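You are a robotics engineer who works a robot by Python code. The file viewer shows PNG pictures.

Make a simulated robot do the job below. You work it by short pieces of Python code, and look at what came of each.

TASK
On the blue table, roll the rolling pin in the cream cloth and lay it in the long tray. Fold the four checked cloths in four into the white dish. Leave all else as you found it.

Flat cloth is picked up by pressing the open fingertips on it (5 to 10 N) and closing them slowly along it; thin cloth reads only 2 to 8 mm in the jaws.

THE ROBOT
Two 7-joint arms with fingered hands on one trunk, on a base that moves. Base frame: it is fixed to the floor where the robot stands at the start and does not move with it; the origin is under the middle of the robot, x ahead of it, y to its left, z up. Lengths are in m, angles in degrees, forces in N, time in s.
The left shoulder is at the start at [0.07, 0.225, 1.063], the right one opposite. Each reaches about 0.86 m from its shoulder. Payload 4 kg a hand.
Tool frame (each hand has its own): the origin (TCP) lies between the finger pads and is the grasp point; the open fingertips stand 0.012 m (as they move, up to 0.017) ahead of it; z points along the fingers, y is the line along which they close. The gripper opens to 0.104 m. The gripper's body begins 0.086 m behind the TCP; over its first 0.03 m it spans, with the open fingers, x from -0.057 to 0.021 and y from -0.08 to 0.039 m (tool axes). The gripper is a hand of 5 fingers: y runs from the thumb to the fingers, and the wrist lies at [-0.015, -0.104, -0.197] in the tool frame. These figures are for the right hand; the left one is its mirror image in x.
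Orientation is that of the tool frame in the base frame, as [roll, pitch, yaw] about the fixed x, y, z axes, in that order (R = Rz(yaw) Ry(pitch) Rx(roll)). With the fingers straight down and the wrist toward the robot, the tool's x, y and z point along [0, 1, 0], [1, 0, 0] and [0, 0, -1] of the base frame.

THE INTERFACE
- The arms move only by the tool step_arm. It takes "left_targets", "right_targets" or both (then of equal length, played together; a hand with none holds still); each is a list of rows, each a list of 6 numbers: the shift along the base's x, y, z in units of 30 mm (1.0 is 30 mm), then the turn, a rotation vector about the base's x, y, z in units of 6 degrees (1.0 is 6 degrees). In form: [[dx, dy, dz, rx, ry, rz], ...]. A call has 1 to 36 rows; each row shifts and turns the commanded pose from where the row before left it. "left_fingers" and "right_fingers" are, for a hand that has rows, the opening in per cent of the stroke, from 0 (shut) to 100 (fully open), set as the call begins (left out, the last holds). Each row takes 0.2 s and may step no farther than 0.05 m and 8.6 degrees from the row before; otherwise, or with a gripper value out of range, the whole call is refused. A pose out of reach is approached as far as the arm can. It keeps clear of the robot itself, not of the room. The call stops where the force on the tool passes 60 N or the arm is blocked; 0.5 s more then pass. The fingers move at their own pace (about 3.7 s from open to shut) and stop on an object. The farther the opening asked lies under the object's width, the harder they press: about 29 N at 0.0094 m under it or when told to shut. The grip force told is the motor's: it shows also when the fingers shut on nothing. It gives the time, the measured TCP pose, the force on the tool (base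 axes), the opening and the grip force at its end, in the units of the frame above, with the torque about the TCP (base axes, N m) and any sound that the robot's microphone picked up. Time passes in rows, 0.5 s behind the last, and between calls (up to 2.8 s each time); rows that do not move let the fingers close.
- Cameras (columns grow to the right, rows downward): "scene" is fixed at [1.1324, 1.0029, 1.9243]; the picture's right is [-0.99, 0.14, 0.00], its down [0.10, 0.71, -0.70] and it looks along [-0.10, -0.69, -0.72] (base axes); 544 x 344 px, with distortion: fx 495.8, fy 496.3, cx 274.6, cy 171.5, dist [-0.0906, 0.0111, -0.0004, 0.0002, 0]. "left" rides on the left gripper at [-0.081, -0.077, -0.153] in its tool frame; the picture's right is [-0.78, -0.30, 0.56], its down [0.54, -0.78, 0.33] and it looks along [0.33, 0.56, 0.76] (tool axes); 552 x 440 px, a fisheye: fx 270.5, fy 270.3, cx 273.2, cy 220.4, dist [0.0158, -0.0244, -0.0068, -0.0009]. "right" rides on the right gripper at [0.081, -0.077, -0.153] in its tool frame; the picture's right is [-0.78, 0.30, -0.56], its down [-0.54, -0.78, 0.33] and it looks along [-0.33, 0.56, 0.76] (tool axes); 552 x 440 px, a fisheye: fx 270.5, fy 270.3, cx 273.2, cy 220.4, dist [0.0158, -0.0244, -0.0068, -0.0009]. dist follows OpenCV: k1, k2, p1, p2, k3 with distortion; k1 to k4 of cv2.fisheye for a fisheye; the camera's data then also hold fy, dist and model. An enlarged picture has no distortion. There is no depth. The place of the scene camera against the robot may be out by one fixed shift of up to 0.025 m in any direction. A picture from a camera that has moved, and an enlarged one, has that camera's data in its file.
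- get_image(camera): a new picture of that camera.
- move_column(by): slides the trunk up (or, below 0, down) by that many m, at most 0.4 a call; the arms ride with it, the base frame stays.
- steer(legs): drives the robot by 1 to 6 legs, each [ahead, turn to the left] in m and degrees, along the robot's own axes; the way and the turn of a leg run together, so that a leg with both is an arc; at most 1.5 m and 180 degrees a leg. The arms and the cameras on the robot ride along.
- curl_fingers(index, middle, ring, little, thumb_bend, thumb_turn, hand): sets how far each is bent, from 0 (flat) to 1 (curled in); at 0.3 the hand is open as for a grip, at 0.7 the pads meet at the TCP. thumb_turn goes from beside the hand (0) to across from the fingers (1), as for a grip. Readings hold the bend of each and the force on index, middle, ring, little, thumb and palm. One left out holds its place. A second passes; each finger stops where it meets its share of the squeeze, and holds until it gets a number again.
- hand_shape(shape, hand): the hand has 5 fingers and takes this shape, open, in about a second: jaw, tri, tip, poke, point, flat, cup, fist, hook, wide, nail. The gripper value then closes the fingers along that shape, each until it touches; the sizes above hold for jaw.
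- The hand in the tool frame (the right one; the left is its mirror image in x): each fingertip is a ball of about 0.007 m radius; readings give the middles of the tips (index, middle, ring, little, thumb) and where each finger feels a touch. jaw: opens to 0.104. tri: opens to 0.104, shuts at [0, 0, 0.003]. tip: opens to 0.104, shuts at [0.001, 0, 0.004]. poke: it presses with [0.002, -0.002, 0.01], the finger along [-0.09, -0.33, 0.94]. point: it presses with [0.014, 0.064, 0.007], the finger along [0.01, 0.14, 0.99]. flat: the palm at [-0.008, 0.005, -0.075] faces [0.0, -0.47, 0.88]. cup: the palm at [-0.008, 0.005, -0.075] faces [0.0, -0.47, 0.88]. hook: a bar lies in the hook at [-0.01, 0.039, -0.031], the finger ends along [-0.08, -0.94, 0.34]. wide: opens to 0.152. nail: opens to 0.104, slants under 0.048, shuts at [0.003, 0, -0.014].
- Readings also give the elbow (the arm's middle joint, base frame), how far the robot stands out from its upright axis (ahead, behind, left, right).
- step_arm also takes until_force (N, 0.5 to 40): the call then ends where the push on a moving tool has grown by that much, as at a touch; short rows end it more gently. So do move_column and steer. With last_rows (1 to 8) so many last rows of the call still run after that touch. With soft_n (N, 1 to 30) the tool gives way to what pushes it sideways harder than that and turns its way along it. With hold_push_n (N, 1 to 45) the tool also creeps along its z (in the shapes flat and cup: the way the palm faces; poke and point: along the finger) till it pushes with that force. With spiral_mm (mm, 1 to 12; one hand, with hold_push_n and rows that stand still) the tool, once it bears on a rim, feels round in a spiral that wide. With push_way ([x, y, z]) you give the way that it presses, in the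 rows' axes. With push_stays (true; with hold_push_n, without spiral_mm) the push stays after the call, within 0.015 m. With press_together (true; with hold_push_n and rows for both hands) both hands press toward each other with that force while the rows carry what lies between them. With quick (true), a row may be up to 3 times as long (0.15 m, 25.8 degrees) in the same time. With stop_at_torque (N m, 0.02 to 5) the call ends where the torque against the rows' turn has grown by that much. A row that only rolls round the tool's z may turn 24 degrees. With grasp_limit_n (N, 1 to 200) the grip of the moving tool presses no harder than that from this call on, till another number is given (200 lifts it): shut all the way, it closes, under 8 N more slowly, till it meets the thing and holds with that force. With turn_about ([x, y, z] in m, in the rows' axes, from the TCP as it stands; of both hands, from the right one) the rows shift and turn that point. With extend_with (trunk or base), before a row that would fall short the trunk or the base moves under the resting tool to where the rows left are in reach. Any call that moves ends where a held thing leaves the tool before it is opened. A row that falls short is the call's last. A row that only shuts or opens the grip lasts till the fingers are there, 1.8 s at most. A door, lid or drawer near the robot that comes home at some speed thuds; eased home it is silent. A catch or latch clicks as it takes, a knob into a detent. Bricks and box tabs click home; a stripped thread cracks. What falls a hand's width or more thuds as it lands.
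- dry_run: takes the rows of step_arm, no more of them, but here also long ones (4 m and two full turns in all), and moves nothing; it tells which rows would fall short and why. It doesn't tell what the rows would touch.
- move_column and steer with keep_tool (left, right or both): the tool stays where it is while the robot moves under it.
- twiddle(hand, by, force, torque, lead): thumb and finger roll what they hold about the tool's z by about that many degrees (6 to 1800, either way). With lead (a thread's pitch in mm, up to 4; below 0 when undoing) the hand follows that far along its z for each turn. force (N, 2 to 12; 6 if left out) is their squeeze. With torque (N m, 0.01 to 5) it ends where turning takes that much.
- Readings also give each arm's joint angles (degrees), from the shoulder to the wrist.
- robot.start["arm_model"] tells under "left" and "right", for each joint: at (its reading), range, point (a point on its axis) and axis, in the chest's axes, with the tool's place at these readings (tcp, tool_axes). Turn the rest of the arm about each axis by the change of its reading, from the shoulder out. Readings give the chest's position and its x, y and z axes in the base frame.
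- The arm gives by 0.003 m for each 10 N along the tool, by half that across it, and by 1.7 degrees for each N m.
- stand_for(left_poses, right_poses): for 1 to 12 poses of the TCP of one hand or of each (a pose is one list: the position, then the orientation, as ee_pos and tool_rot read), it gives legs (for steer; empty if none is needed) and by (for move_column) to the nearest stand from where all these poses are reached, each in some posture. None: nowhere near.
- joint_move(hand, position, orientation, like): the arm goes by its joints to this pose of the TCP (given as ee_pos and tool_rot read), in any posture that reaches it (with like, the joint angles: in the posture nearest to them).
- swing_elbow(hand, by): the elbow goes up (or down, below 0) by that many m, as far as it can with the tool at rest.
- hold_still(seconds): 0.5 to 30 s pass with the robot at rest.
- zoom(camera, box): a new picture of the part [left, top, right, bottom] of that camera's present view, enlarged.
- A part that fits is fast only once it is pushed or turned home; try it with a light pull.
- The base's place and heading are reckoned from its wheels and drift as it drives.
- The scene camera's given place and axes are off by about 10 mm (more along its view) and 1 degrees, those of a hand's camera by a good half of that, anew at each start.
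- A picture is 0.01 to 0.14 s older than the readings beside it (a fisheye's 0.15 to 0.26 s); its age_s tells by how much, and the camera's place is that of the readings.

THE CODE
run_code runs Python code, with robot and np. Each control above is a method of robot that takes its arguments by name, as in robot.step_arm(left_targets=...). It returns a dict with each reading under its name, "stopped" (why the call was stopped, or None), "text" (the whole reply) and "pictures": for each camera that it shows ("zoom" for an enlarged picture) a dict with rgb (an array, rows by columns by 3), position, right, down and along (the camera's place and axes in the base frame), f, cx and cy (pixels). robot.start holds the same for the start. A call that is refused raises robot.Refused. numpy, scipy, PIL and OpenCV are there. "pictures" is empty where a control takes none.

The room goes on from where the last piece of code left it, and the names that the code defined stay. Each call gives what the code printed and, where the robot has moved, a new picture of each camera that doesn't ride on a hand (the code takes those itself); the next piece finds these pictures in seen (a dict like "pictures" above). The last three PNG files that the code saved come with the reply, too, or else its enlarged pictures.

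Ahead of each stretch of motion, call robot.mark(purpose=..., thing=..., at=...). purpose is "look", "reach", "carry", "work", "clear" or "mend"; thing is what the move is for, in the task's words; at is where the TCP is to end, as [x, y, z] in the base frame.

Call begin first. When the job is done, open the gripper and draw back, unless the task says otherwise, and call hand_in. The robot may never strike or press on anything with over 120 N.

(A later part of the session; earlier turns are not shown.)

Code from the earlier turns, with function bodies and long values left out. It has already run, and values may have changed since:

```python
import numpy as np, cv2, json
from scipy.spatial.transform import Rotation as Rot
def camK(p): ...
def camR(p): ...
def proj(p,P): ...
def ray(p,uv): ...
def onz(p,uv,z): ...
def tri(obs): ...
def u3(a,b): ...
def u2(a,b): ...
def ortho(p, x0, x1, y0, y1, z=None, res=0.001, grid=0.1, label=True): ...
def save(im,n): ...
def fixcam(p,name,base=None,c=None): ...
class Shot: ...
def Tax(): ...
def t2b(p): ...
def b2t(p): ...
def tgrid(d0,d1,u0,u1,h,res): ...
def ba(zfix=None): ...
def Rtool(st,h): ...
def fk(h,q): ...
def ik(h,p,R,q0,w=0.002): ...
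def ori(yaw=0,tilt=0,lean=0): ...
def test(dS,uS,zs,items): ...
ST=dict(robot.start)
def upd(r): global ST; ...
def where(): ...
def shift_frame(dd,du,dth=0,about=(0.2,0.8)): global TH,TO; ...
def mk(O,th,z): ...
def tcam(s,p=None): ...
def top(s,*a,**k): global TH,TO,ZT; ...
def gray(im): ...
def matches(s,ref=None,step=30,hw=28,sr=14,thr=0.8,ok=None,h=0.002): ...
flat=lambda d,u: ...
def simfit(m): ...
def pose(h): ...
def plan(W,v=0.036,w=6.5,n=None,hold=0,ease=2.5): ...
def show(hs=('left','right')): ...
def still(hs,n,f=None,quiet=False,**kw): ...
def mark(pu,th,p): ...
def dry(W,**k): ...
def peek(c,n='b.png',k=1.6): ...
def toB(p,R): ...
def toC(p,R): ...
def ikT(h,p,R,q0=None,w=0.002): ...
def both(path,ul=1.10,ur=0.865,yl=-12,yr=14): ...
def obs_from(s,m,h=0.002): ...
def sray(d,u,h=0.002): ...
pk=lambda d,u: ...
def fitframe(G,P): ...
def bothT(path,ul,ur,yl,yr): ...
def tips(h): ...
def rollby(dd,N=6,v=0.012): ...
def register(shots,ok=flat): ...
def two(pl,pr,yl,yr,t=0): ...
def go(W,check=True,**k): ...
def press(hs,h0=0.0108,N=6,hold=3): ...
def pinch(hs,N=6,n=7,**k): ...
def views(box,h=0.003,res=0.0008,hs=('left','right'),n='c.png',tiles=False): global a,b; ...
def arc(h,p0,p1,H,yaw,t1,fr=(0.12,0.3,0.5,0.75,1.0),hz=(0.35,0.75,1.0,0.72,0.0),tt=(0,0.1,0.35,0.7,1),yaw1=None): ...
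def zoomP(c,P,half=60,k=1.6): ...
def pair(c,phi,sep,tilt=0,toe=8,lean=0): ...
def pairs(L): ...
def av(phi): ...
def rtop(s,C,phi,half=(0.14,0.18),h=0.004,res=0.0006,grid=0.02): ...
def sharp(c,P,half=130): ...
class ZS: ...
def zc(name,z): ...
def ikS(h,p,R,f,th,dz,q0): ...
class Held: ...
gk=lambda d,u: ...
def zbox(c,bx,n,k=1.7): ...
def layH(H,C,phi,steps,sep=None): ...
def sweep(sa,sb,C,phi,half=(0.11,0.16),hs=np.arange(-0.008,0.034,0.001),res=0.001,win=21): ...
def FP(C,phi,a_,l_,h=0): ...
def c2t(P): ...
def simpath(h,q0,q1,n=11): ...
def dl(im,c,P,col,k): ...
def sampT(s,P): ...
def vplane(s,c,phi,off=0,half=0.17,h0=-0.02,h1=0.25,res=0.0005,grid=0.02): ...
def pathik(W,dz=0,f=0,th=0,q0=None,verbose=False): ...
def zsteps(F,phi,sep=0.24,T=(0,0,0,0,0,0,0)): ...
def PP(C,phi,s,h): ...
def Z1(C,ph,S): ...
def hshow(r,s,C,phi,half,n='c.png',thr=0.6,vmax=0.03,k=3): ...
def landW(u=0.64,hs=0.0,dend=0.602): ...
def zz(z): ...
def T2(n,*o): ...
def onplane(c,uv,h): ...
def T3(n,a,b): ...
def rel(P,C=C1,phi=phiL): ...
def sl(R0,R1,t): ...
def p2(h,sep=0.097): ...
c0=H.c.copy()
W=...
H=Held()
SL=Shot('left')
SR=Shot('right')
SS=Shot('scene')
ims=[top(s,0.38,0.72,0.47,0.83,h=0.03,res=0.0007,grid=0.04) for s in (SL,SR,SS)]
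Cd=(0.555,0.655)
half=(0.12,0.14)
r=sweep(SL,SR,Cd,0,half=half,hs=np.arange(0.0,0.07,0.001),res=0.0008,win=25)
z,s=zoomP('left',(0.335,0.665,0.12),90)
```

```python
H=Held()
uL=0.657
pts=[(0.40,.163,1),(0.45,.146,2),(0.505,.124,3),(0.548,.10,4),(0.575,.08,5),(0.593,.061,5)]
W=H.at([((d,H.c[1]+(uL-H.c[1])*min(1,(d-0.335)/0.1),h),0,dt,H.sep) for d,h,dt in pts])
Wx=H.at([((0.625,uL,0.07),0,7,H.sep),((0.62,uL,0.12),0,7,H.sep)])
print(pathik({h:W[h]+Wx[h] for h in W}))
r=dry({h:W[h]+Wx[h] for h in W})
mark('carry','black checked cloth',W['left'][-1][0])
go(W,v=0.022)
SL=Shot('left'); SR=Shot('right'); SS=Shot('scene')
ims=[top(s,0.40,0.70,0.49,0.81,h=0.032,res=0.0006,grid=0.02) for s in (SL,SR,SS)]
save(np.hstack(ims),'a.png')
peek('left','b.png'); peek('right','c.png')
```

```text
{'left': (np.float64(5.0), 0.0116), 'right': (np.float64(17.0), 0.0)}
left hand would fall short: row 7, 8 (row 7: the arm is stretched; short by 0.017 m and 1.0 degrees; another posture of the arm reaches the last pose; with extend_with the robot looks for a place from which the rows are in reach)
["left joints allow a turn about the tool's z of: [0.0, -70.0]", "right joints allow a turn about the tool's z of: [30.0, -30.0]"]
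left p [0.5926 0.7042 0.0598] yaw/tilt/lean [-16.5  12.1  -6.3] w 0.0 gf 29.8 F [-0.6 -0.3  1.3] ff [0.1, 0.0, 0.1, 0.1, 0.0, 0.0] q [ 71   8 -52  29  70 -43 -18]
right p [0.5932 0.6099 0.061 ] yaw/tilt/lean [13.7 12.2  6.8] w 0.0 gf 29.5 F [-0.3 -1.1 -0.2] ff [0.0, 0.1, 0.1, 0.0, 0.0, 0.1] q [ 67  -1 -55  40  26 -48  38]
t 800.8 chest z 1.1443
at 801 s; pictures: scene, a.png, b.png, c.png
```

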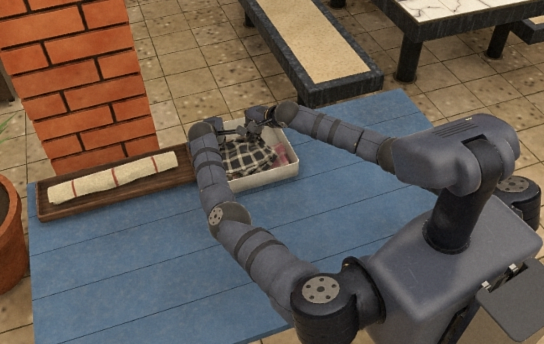

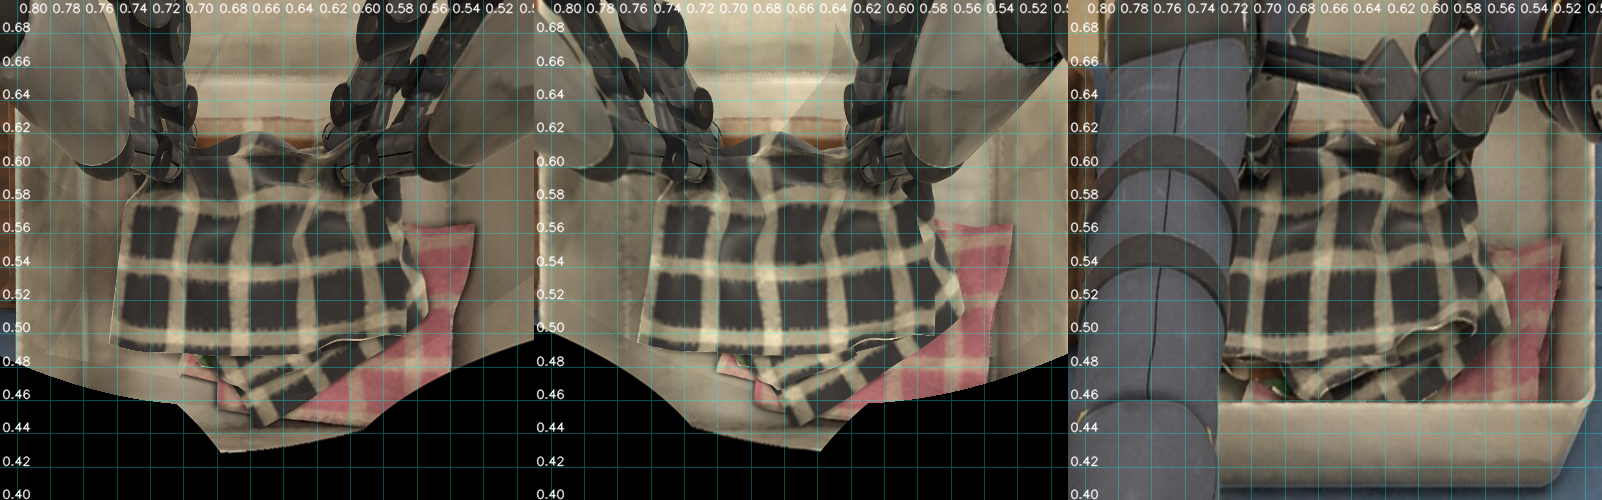

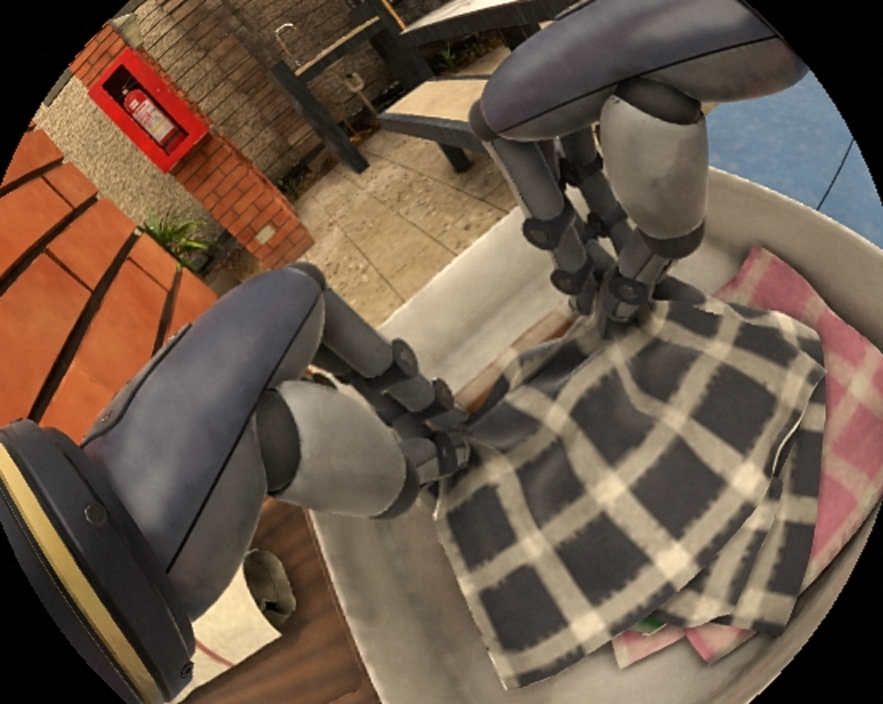

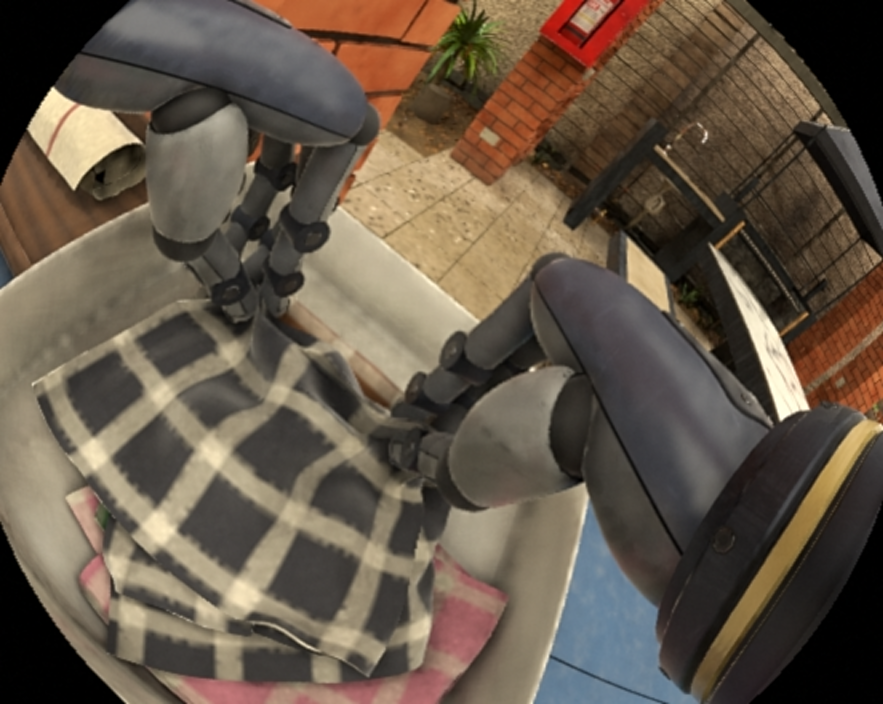

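```python
z,s=zoomP('right',(0.50,0.63,0.03),120); save(cv2.resize(z['rgb'],None,fx=1.7,fy=1.7),'a.png')
z,s=zoomP('left',(0.50,0.65,0.03),130); save(cv2.resize(z['rgb'],None,fx=1.7,fy=1.7),'b.png')
z,s=zoomP('scene',(0.53,0.645,0.03),45); save(cv2.resize(z['rgb'],None,fx=1.8,fy=1.8),'c.png')
for h in ('left','right'): print(np.array(ST[h+'_fingertips'])[[0,1,2,4]].round(4).tolist())
```

```text
[[-0.0067, 0.004, 0.0046], [0.0116, 0.0026, 0.0033], [0.0286, -0.0001, -0.0007], [-0.0008, -0.0097, 0.0037]]
[[0.0069, 0.0016, 0.0038], [-0.0112, 0.004, 0.0026], [-0.0275, -0.0013, 0.0002], [0.001, -0.0104, 0.0031]]
at 801 s; pictures: a.png, b.png, c.png
```

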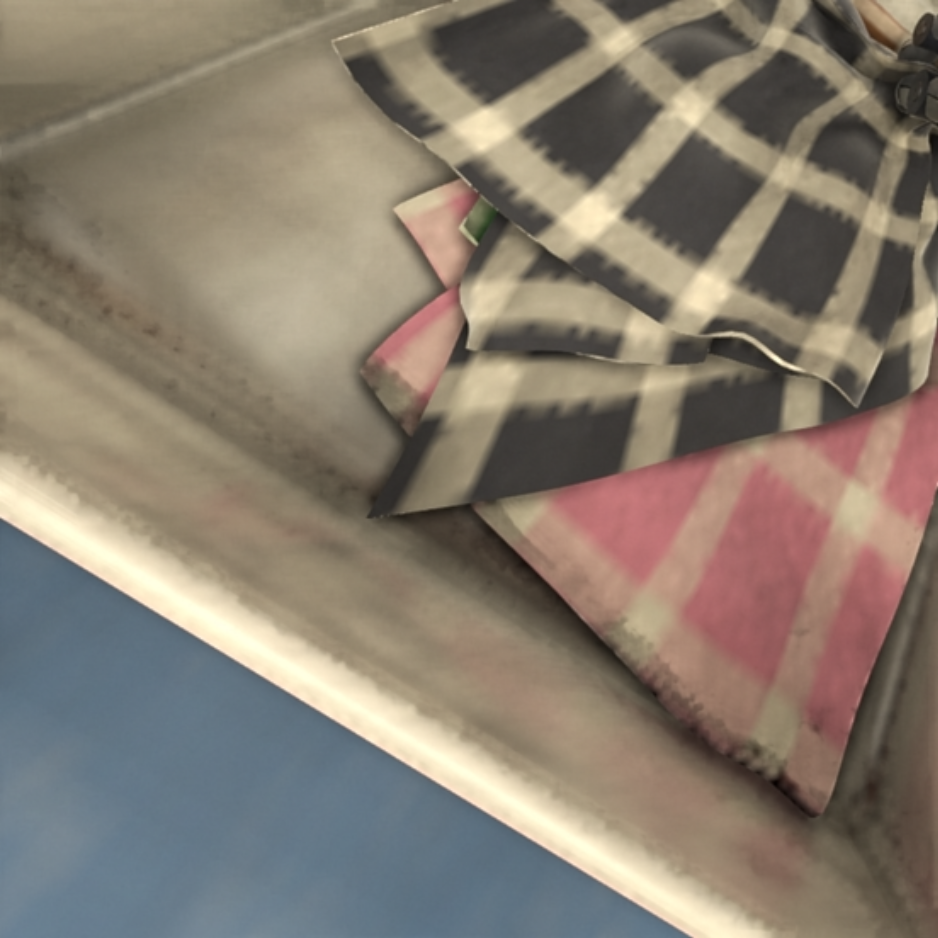

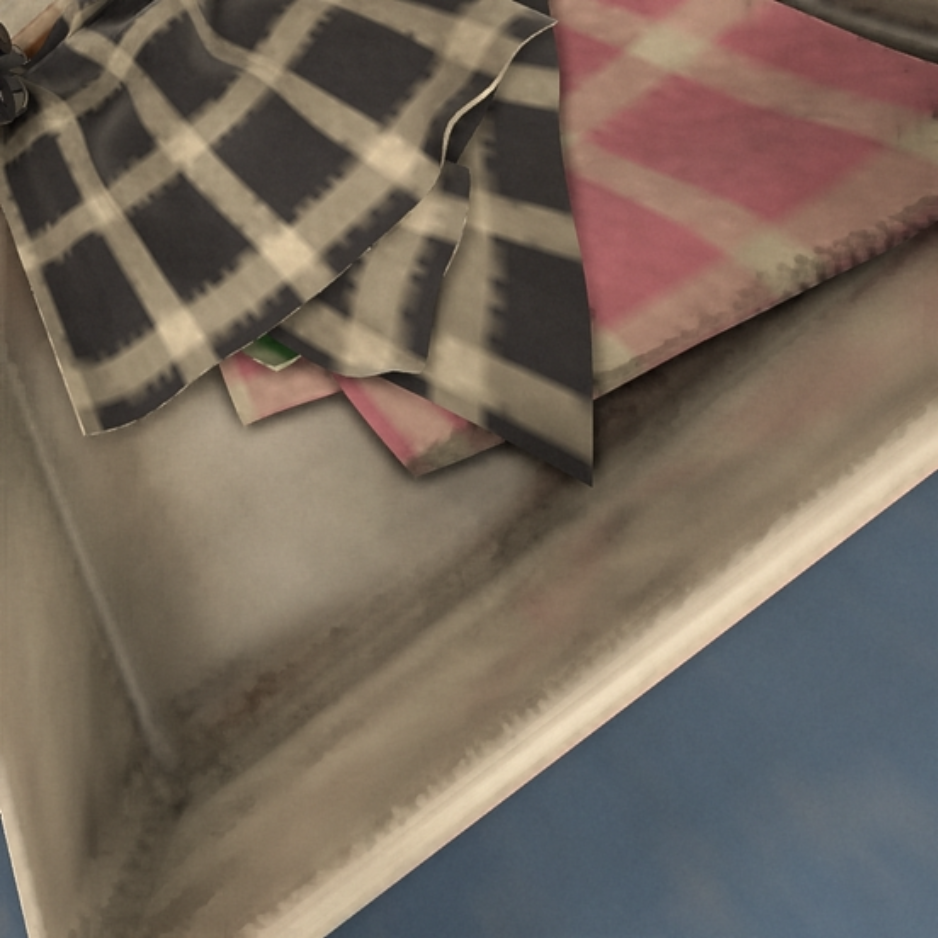

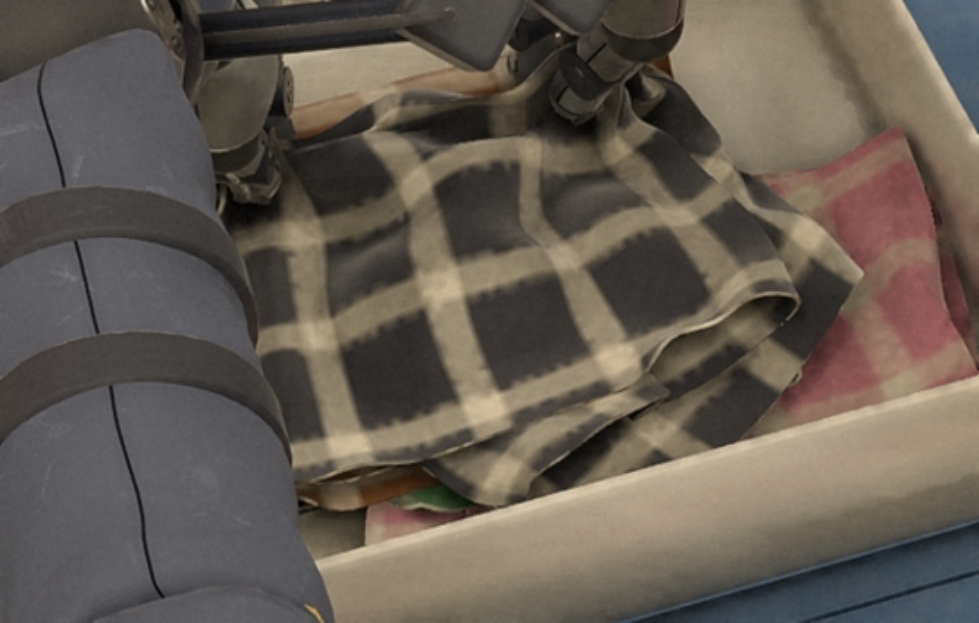

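```python
pL0,RL0=pose('left'); pR0,RR0=pose('right'); H=Held()
c0=H.c.copy(); ph0=H.phi
def rigid(c,phi,inc=0,dt=0,ref=None):
    "both hands as one body: yaw phi, left end down by inc, tilt by dt"
    pL_,RL_,pR_,RR_,c_,p_=ref or (pL0,RL0,pR0,RR0,c0,ph0)
    M=(Rot.from_euler('z',phi,degrees=True)*Rot.from_euler('x',-inc,degrees=True)*Rot.from_euler('y',-dt,degrees=True)*Rot.from_euler('z',-p_,degrees=True)).as_matrix()
    c=np.array(c,float)
    return (c+M@(pL_-c_),M@RL_),(c+M@(pR_-c_),M@RR_)
def rigidW(L,ref=None):
    P=[rigid(*x,ref=ref) for x in L]; return {'left':[p[0] for p in P],'right':[p[1] for p in P]}
res=[]
for c in [(0.45,0.60,0.24),(0.50,0.60,0.24),(0.45,0.50,0.24),(0.50,0.52,0.24),(0.42,0.65,0.24),(0.52,0.64,0.26)]:
    for phi in (0,15,30,45,60):
        L=[((0.53,0.655,0.16),0,0,-3),(tuple((np.array(c)+[0.53,0.655,0.2])/2),phi/2,25,-5),(c,phi,55,-7)]
        o=pathik(rigidW(L)); res.append((c,phi,o))
        print(c,phi,{k:(float(v[0]),v[1]) for k,v in o.items()})
```

```text
(0.45, 0.6, 0.24) 0 {'left': (45.0, 0.0), 'right': (12.0, 0.0)}
(0.45, 0.6, 0.24) 15 {'left': (48.0, 0.0), 'right': (20.0, 0.0)}
(0.45, 0.6, 0.24) 30 {'left': (37.0, 0.0), 'right': (27.0, 0.0)}
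(0.45, 0.6, 0.24) 45 {'left': (31.0, 0.0), 'right': (33.0, 0.0)}
(0.45, 0.6, 0.24) 60 {'left': (30.0, 0.0), 'right': (34.0, 0.0)}
(0.5, 0.6, 0.24) 0 {'left': (40.0, 0.0), 'right': (4.0, 0.0)}
(0.5, 0.6, 0.24) 15 {'left': (48.0, 0.0), 'right': (16.0, 0.0)}
(0.5, 0.6, 0.24) 30 {'left': (48.0, 0.0), 'right': (24.0, 0.0)}
(0.5, 0.6, 0.24) 45 {'left': (40.0, 0.0), 'right': (30.0, 0.0)}
(0.5, 0.6, 0.24) 60 {'left': (33.0, 0.0), 'right': (31.0, 0.0)}
(0.45, 0.5, 0.24) 0 {'left': (44.0, 0.0), 'right': (19.0, 0.0)}
(0.45, 0.5, 0.24) 15 {'left': (47.0, 0.0), 'right': (25.0, 0.0)}
(0.45, 0.5, 0.24) 30 {'left': (38.0, 0.0), 'right': (31.0, 0.0)}
(0.45, 0.5, 0.24) 45 {'left': (33.0, 0.0), 'right': (35.0, 0.0)}
(0.45, 0.5, 0.24) 60 {'left': (24.0, 0.0), 'right': (35.0, 0.0)}
(0.5, 0.52, 0.24) 0 {'left': (37.0, 0.0), 'right': (20.0, 0.0)}
(0.5, 0.52, 0.24) 15 {'left': (47.0, 0.0), 'right': (27.0, 0.0)}
(0.5, 0.52, 0.24) 30 {'left': (40.0, 0.0), 'right': (34.0, 0.0)}
(0.5, 0.52, 0.24) 45 {'left': (33.0, 0.0), 'right': (35.0, 0.0)}
(0.5, 0.52, 0.24) 60 {'left': (26.0, 0.0), 'right': (35.0, 0.0)}
(0.42, 0.65, 0.24) 0 {'left': (48.0, 0.0), 'right': (3.0, 0.0)}
(0.42, 0.65, 0.24) 15 {'left': (43.0, 0.0), 'right': (11.0, 0.0)}
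(0.42, 0.65, 0.24) 30 {'left': (32.0, 0.0), 'right': (19.0, 0.0)}
(0.42, 0.65, 0.24) 45 {'left': (24.0, 0.0), 'right': (26.0, 0.0)}
(0.42, 0.65, 0.24) 60 {'left': (22.0, 0.0), 'right': (31.0, 0.0)}
(0.52, 0.64, 0.26) 0 {'left': (39.0, 0.0), 'right': (0.0, 0.0284)}
(0.52, 0.64, 0.26) 15 {'left': (48.0, 0.0), 'right': (0.0, 0.0031)}
(0.52, 0.64, 0.26) 30 {'left': (48.0, 0.0), 'right': (13.0, 0.0)}
(0.52, 0.64, 0.26) 45 {'left': (43.0, 0.0), 'right': (21.0, 0.0)}
(0.52, 0.64, 0.26) 60 {'left': (36.0, 0.0), 'right': (25.0, 0.0)}
at 801 s; pictures: none, as the robot has not moved
```

```python
cI=(0.47,0.57,0.26)
L=[((0.578,0.657,0.095),0,0,-1),((0.545,0.655,0.15),0,0,-3),((0.52,0.645,0.205),3,8,-5),((0.495,0.61,0.24),14,32,-7),(cI,25,56,-8)]
W=rigidW(L)
mark('mend','black checked cloth',W['left'][-1][0])
go(W,v=0.026)
for h in ('left','right'): print(np.array(ST[h+'_fingertips'])[[0,1,2,4]].round(4).tolist())
peek('left','a.png'); peek('right','b.png'); peek('scene','c.png',2.2)
```

```text
["left joints allow a turn about the tool's z of: [290.0, -150.0]", "right joints allow a turn about the tool's z of: [80.0, -60.0]"]
left p [0.4593 0.5939 0.2213] yaw/tilt/lean [ 19.7  16.2 -64.5] w 0.0 gf 28.9 F [1.2 1.9 0.8] ff [0.1, 0.0, 0.0, 0.1, 0.0, 0.0] q [ 42  24 -36 100  36 -38  71]
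right p [0.4806 0.5465 0.2991] yaw/tilt/lean [ 35.8  -8.5 -46.2] w 0.0 gf 29.5 F [-0.8 -0.1 -1.2] ff [0.0, 0.0, 0.0, 0.0, 0.0, 0.0] q [  92    3  -70   70   33 -101    7]
t 804.8 chest z 1.1437
[[-0.0067, 0.004, 0.0046], [0.0116, 0.0026, 0.0033], [0.0286, -0.0001, -0.0007], [-0.0009, -0.0085, 0.0025]]
[[0.0069, 0.0016, 0.0038], [-0.0123, 0.005, 0.0033], [-0.0275, -0.0013, 0.0002], [0.001, -0.0104, 0.0031]]
at 805 s; pictures: scene, a.png, b.png, c.png
```

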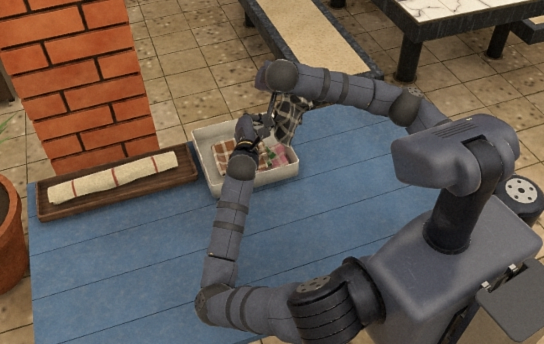

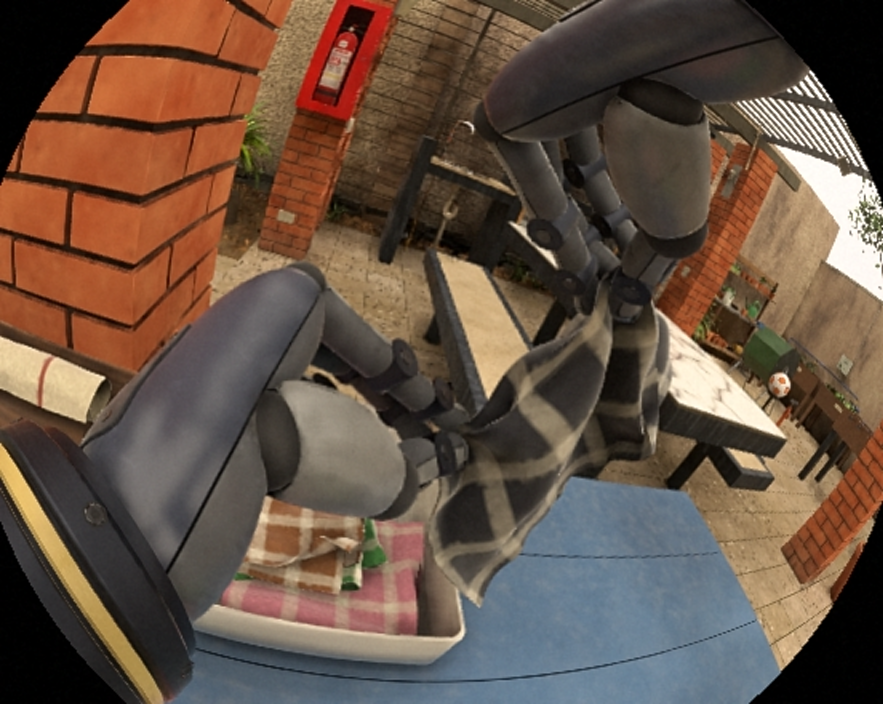

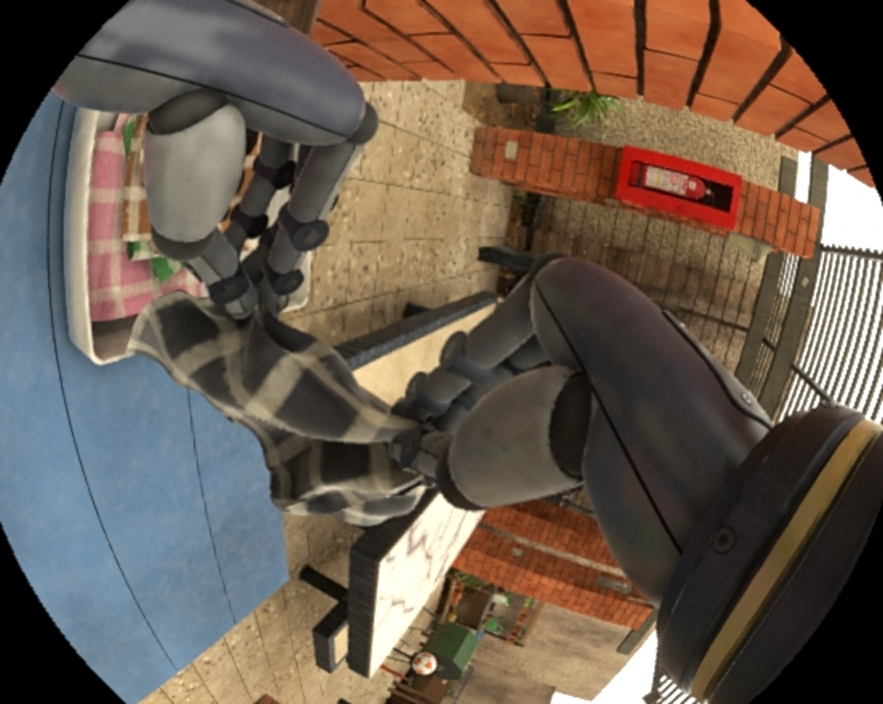

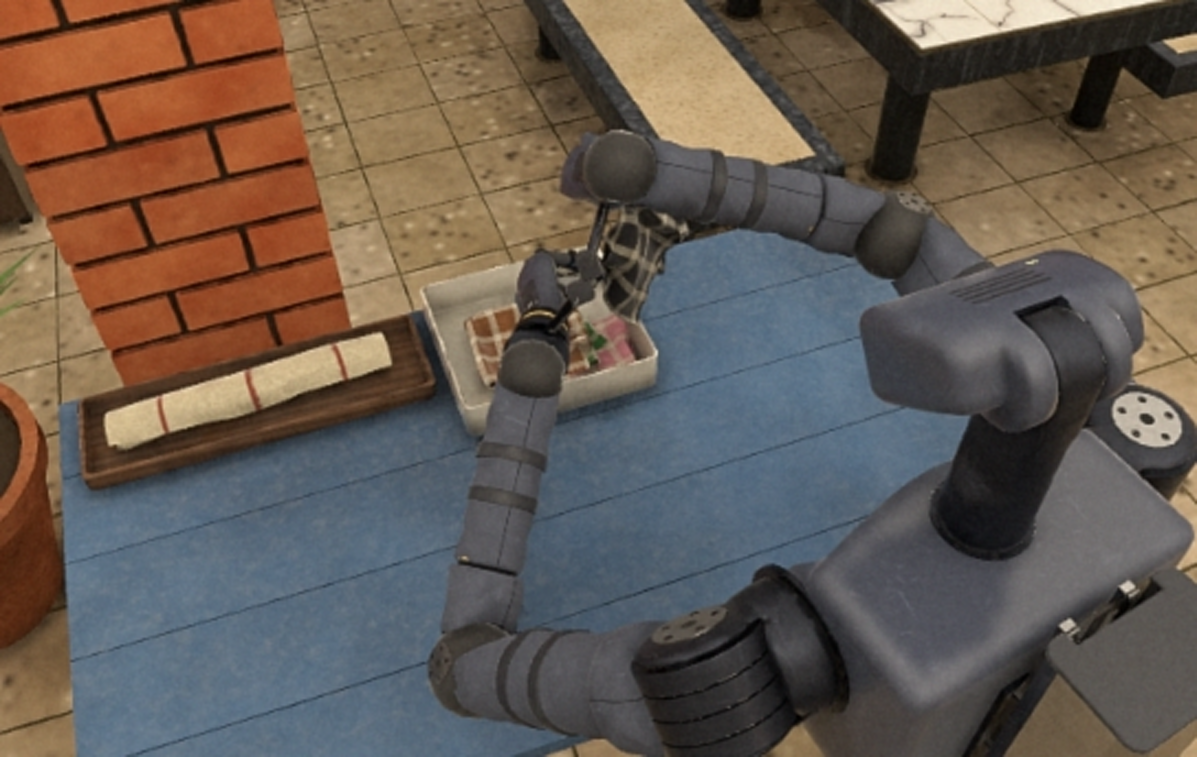

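```python
Pc=(0.47,0.54,0.20)
z,s=zoomP('scene',Pc,42); save(cv2.resize(z['rgb'],None,fx=1.8,fy=1.8),'a.png')
z,s=zoomP('left',Pc,110); save(cv2.resize(z['rgb'],None,fx=1.6,fy=1.6),'b.png')
z,s=zoomP('right',Pc,110); save(cv2.resize(z['rgb'],None,fx=1.6,fy=1.6),'c.png')
```

```text
at 805 s; pictures: a.png, b.png, c.png
```

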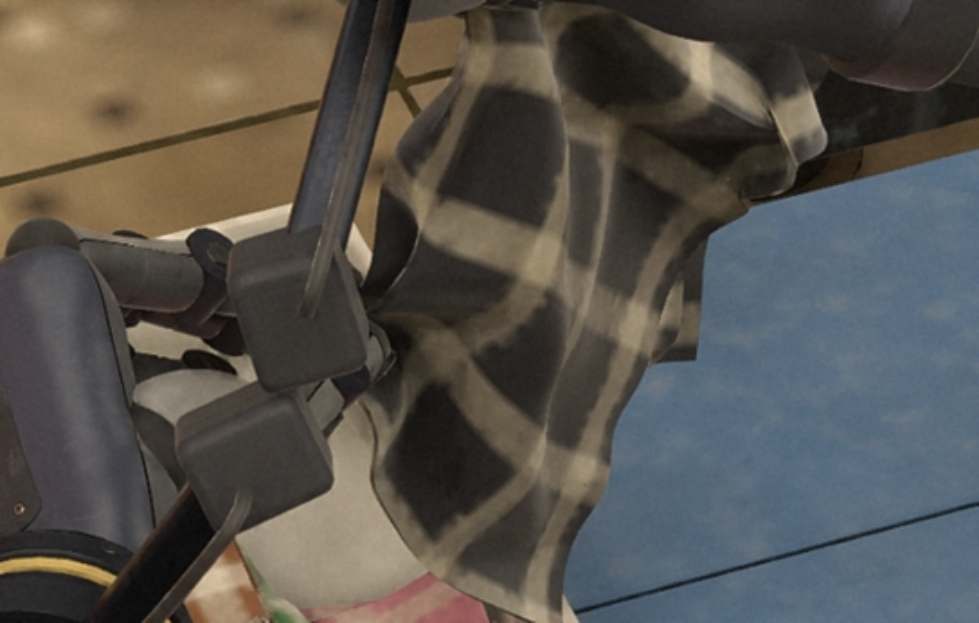

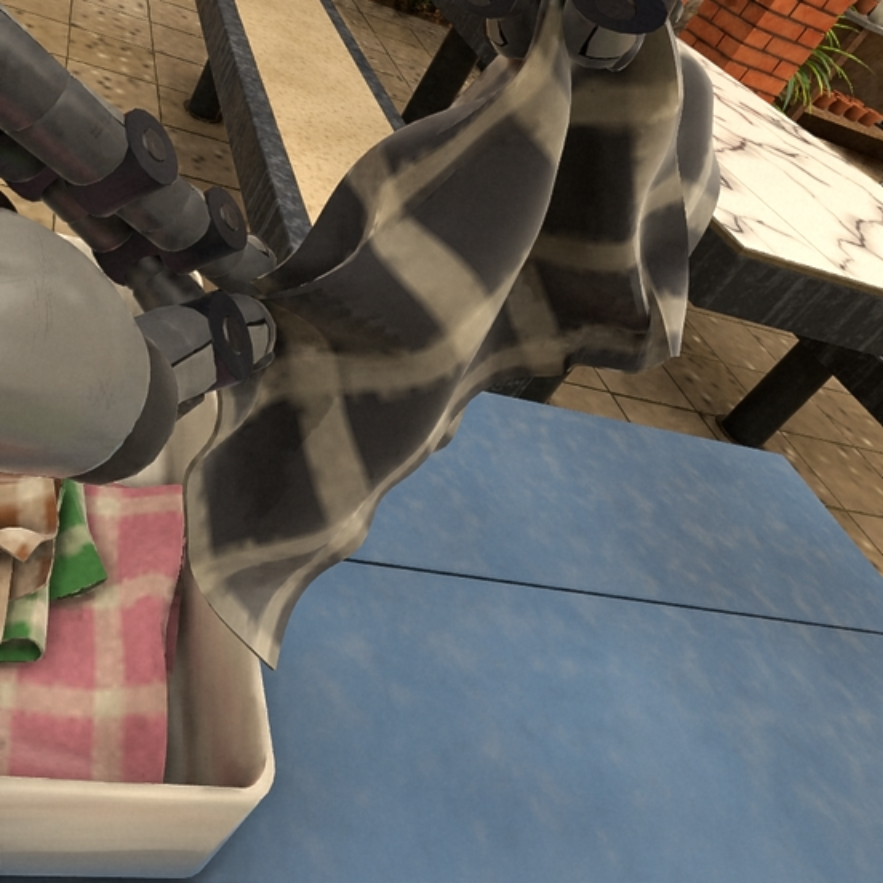

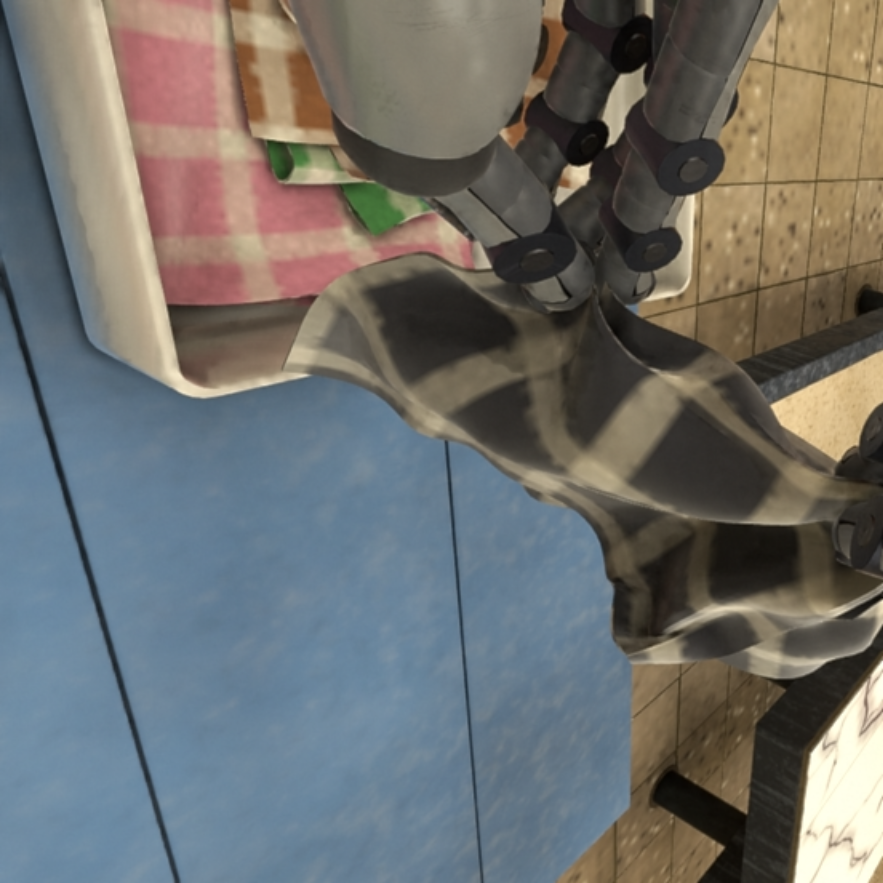

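```python
mark('mend','black checked cloth',(0.13,0.54,0.17))
r=upd(robot.move_column(by=0.26)); print(r['stopped'])
La=[((0.37,0.54,0.40),15,28,-9),((0.23,0.50,0.26),5,6,-9),((0.125,0.49,0.168),3,0,-9)]
Lb=[((d,0.49,h),3,0,-9) for d,h in [(0.165,0.14),(0.215,0.11),(0.265,0.08),(0.305,0.048),(0.335,0.024)]]
Wa=rigidW(La); Wb=rigidW(Lb)
print(pathik({h:Wa[h]+Wb[h] for h in Wa}))
r=dry({h:Wa[h]+Wb[h] for h in Wa})
assert 'every row is in reach' in r['text']
go(Wa,v=0.034)
peek('left','a.png'); peek('right','b.png'); peek('scene','c.png',2.2)
```

```text
None
{'left': (np.float64(17.0), 0.0), 'right': (np.float64(10.0), 0.0)}
every row is in reach
["left joints allow a turn about the tool's z of: [80.0, -80.0]", "right joints allow a turn about the tool's z of: [80.0, -90.0]"]
left p [0.1209 0.5364 0.1678] yaw/tilt/lean [-13.3   3.7  -9.4] w 0.0 gf 29.0 F [ 1.7 -0.6  1. ] ff [0.0, 0.1, 0.0, 0.0, 0.0, 0.1] q [ 17  35 -76 128  -6 -68  65]
right p [0.1268 0.4423 0.1696] yaw/tilt/lean [16.   3.8  8.8] w 0.0 gf 29.3 F [-0.1 -0.1 -0.9] ff [0.0, 0.0, 0.0, 0.1, 0.0, 0.1] q [ 19  47 -83 134 -16 -74  86]
t 813.8 chest z 1.4045
at 814 s; pictures: scene, a.png, b.png, c.png
```

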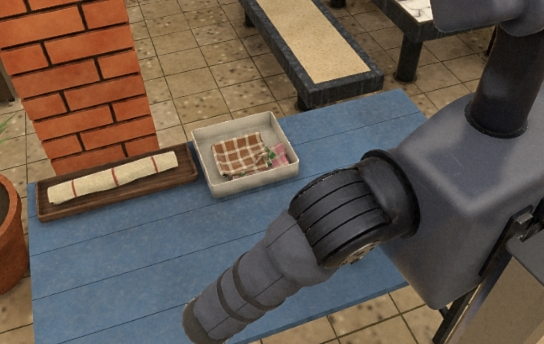

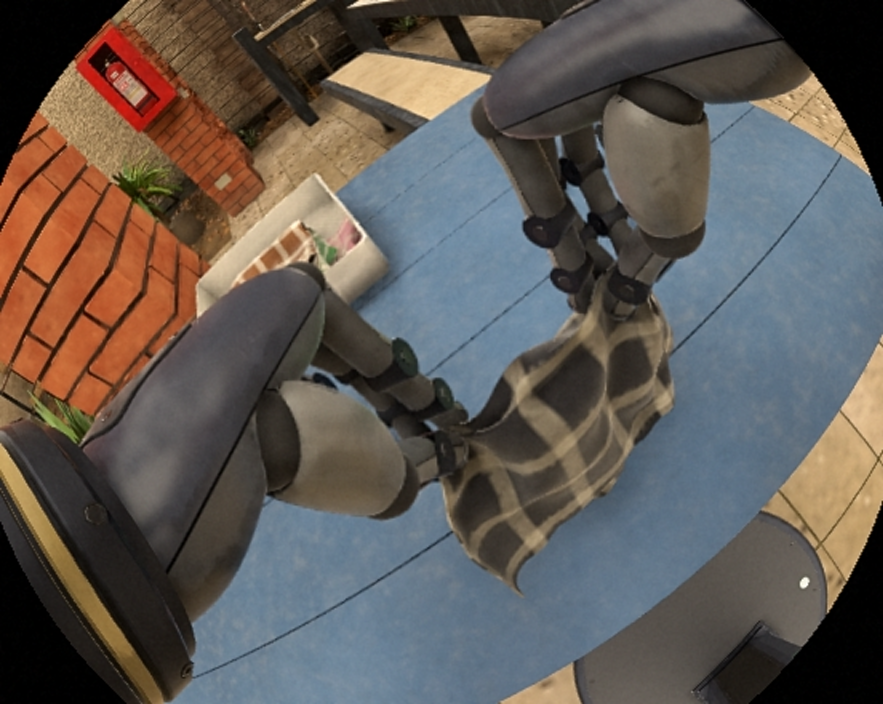

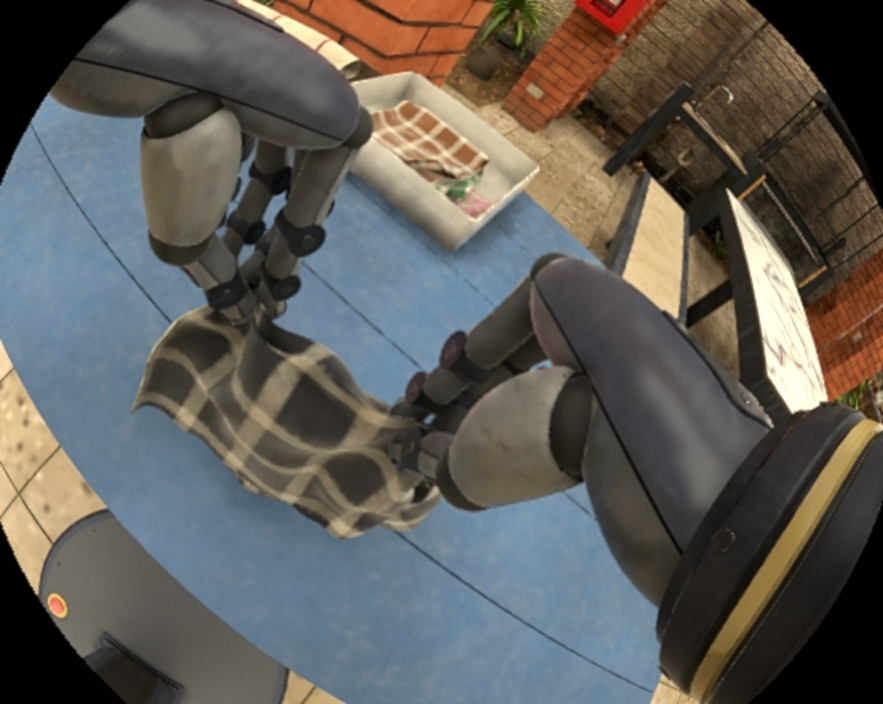

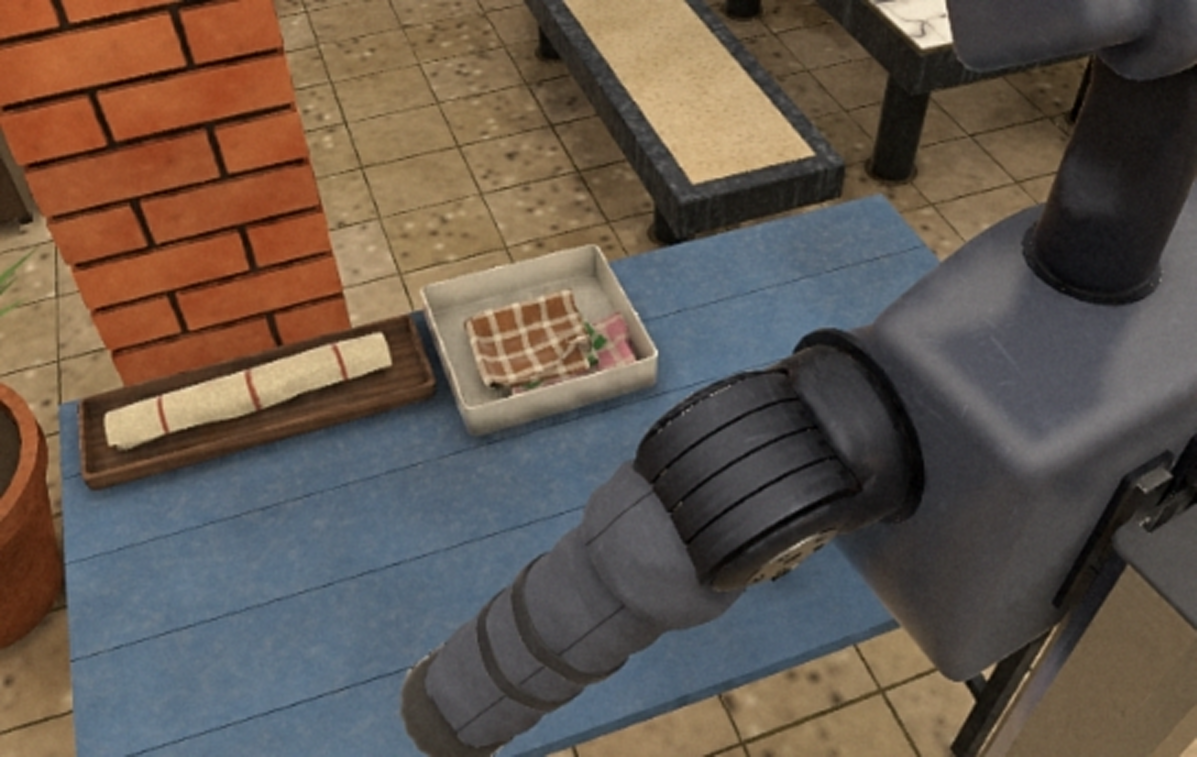

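```python
mark('mend','black checked cloth',Wb['left'][-1][0])
go(Wb,v=0.022)
SL=Shot('left'); SR=Shot('right')
ims=[top(s,0.16,0.40,0.35,0.63,h=0.008,res=0.0004,grid=0.02) for s in (SL,SR)]
save(np.hstack(ims),'a.png')
peek('left','b.png'); peek('right','c.png')
```

```text
["left joints allow a turn about the tool's z of: [30.0, -60.0]", "right joints allow a turn about the tool's z of: [150.0, -120.0]"]
left p [0.3327 0.5366 0.0241] yaw/tilt/lean [-13.4   3.2  -8.8] w 0.0 gf 29.5 F [0.2 1.1 1.4] ff [0.0, 0.0, 0.1, 0.1, 0.0, 0.1] q [ 34  14 -75  66  12 -33  54]
right p [0.3377 0.4434 0.025 ] yaw/tilt/lean [16.   3.7  8.9] w 0.0 gf 29.2 F [-0.4 -1.   0.3] ff [0.0, 0.0, 0.1, 0.0, 0.0, 0.1] q [ 33  33 -80  81   1 -35  81]
t 817.9 chest z 1.4044
at 818 s; pictures: scene, a.png, b.png, c.png
```

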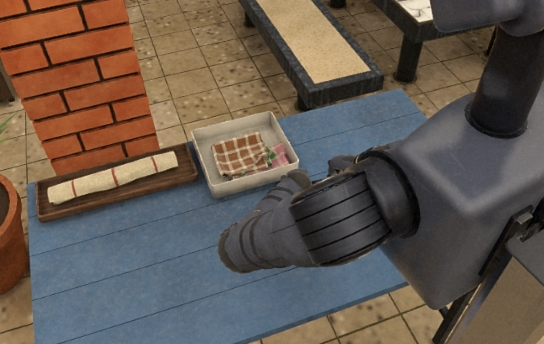

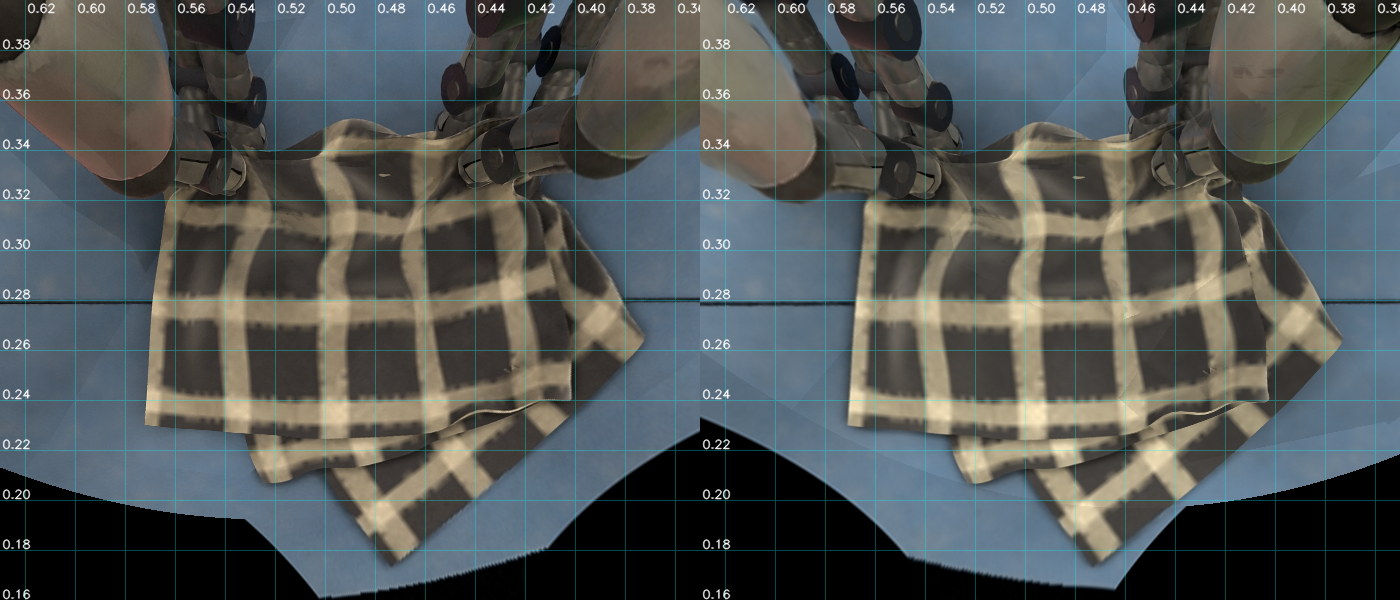

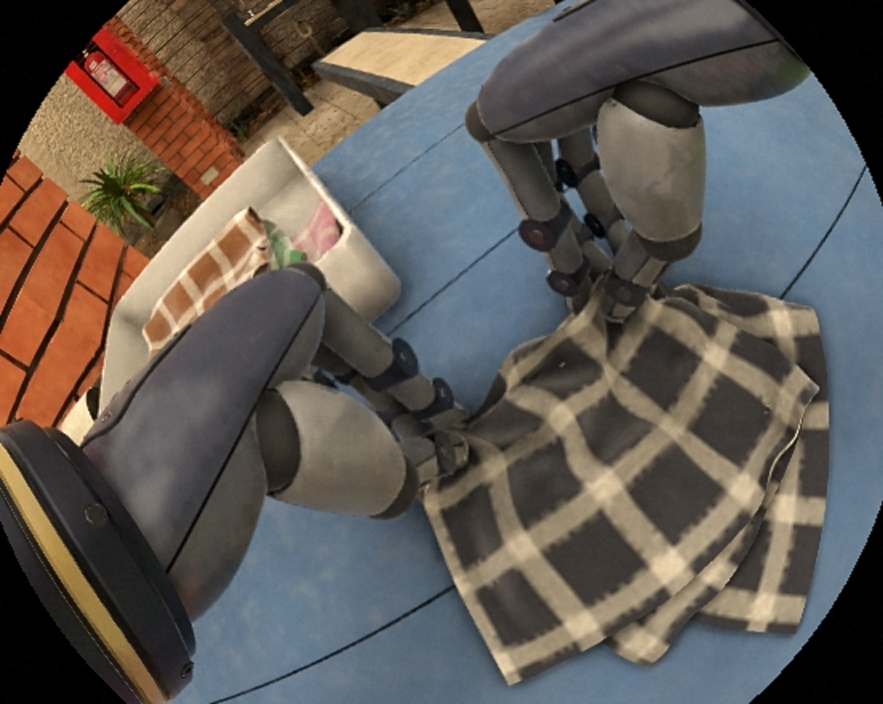

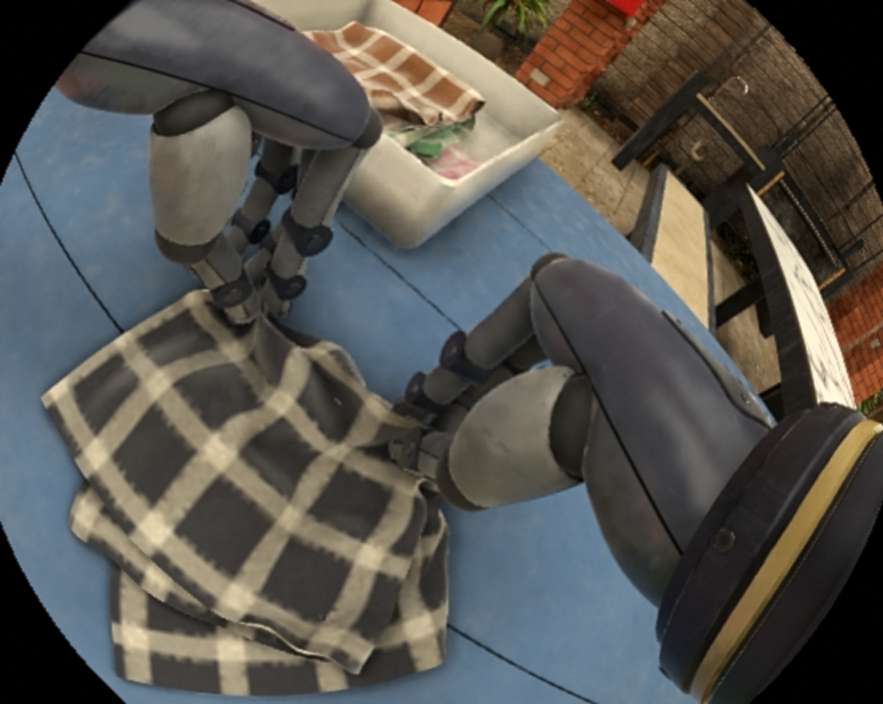

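```python
pL,RL=pose('left'); pR,RR=pose('right')
mark('clear','black checked cloth',pL+[0,0,0.06])
still(['left','right'],6,f={'left':42,'right':42},quiet=True)
Rr=ori(-35,0.3,0)
mark('reach','black checked cloth',(0.28,0.385,0.055))
W={'left':[(pL+[0.01,0,0.05],RL),((0.33,0.56,0.10),ori(-20,4,-6)),((0.31,0.585,0.11),ori(-28,5,-3))],
   'right':[(pR+[0.01,0,0.05],RR),((0.315,0.405,0.078),ori(-10,2,4)),((0.28,0.385,0.055),Rr)]}
go(W)
SL=Shot('left'); SR=Shot('right')
ims=[top(s,0.20,0.36,0.34,0.50,h=0.006,res=0.00025,grid=0.02) for s in (SL,SR)]
save(np.hstack(ims),'a.png')
Cb=(0.275,0.42); half=(0.07,0.07)
r=sweep(SL,SR,Cb,0,half=half,hs=np.arange(-0.004,0.04,0.001),res=0.0005,win=21)
hshow(r,SR,Cb,0,half,'c.png',vmax=0.03,k=2)
z,s=zoomP('right',(0.265,0.40,0.01),80); save(cv2.resize(z['rgb'],None,fx=1.5,fy=1.5),'b.png')
```

```text
["left joints allow a turn about the tool's z of: [30.0, -60.0]", "right joints allow a turn about the tool's z of: [150.0, -120.0]"]
["left joints allow a turn about the tool's z of: [20.0, -110.0]", "right joints allow a turn about the tool's z of: [90.0, -120.0]"]
left p [0.3095 0.5846 0.1099] yaw/tilt/lean [-28.1   5.1  -3. ] w 0.0433 gf 0.0 F [ 0.9 -0.9 -0.3] ff [0.0, 0.1, 0.0, 0.1, 0.1, 0.0] q [ 42  30 -81  91  24 -38  41]
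right p [0.2791 0.385  0.0545] yaw/tilt/lean [-35.    0.2   0.1] w 0.0435 gf 0.1 F [0.8 0.6 0.3] ff [0.1, 0.1, 0.0, 0.0, 0.1, 0.0] q [ 25  28 -70  94  -2 -89 110]
t 822.8 chest z 1.4044
at 823 s; pictures: scene, a.png, c.png, b.png
```

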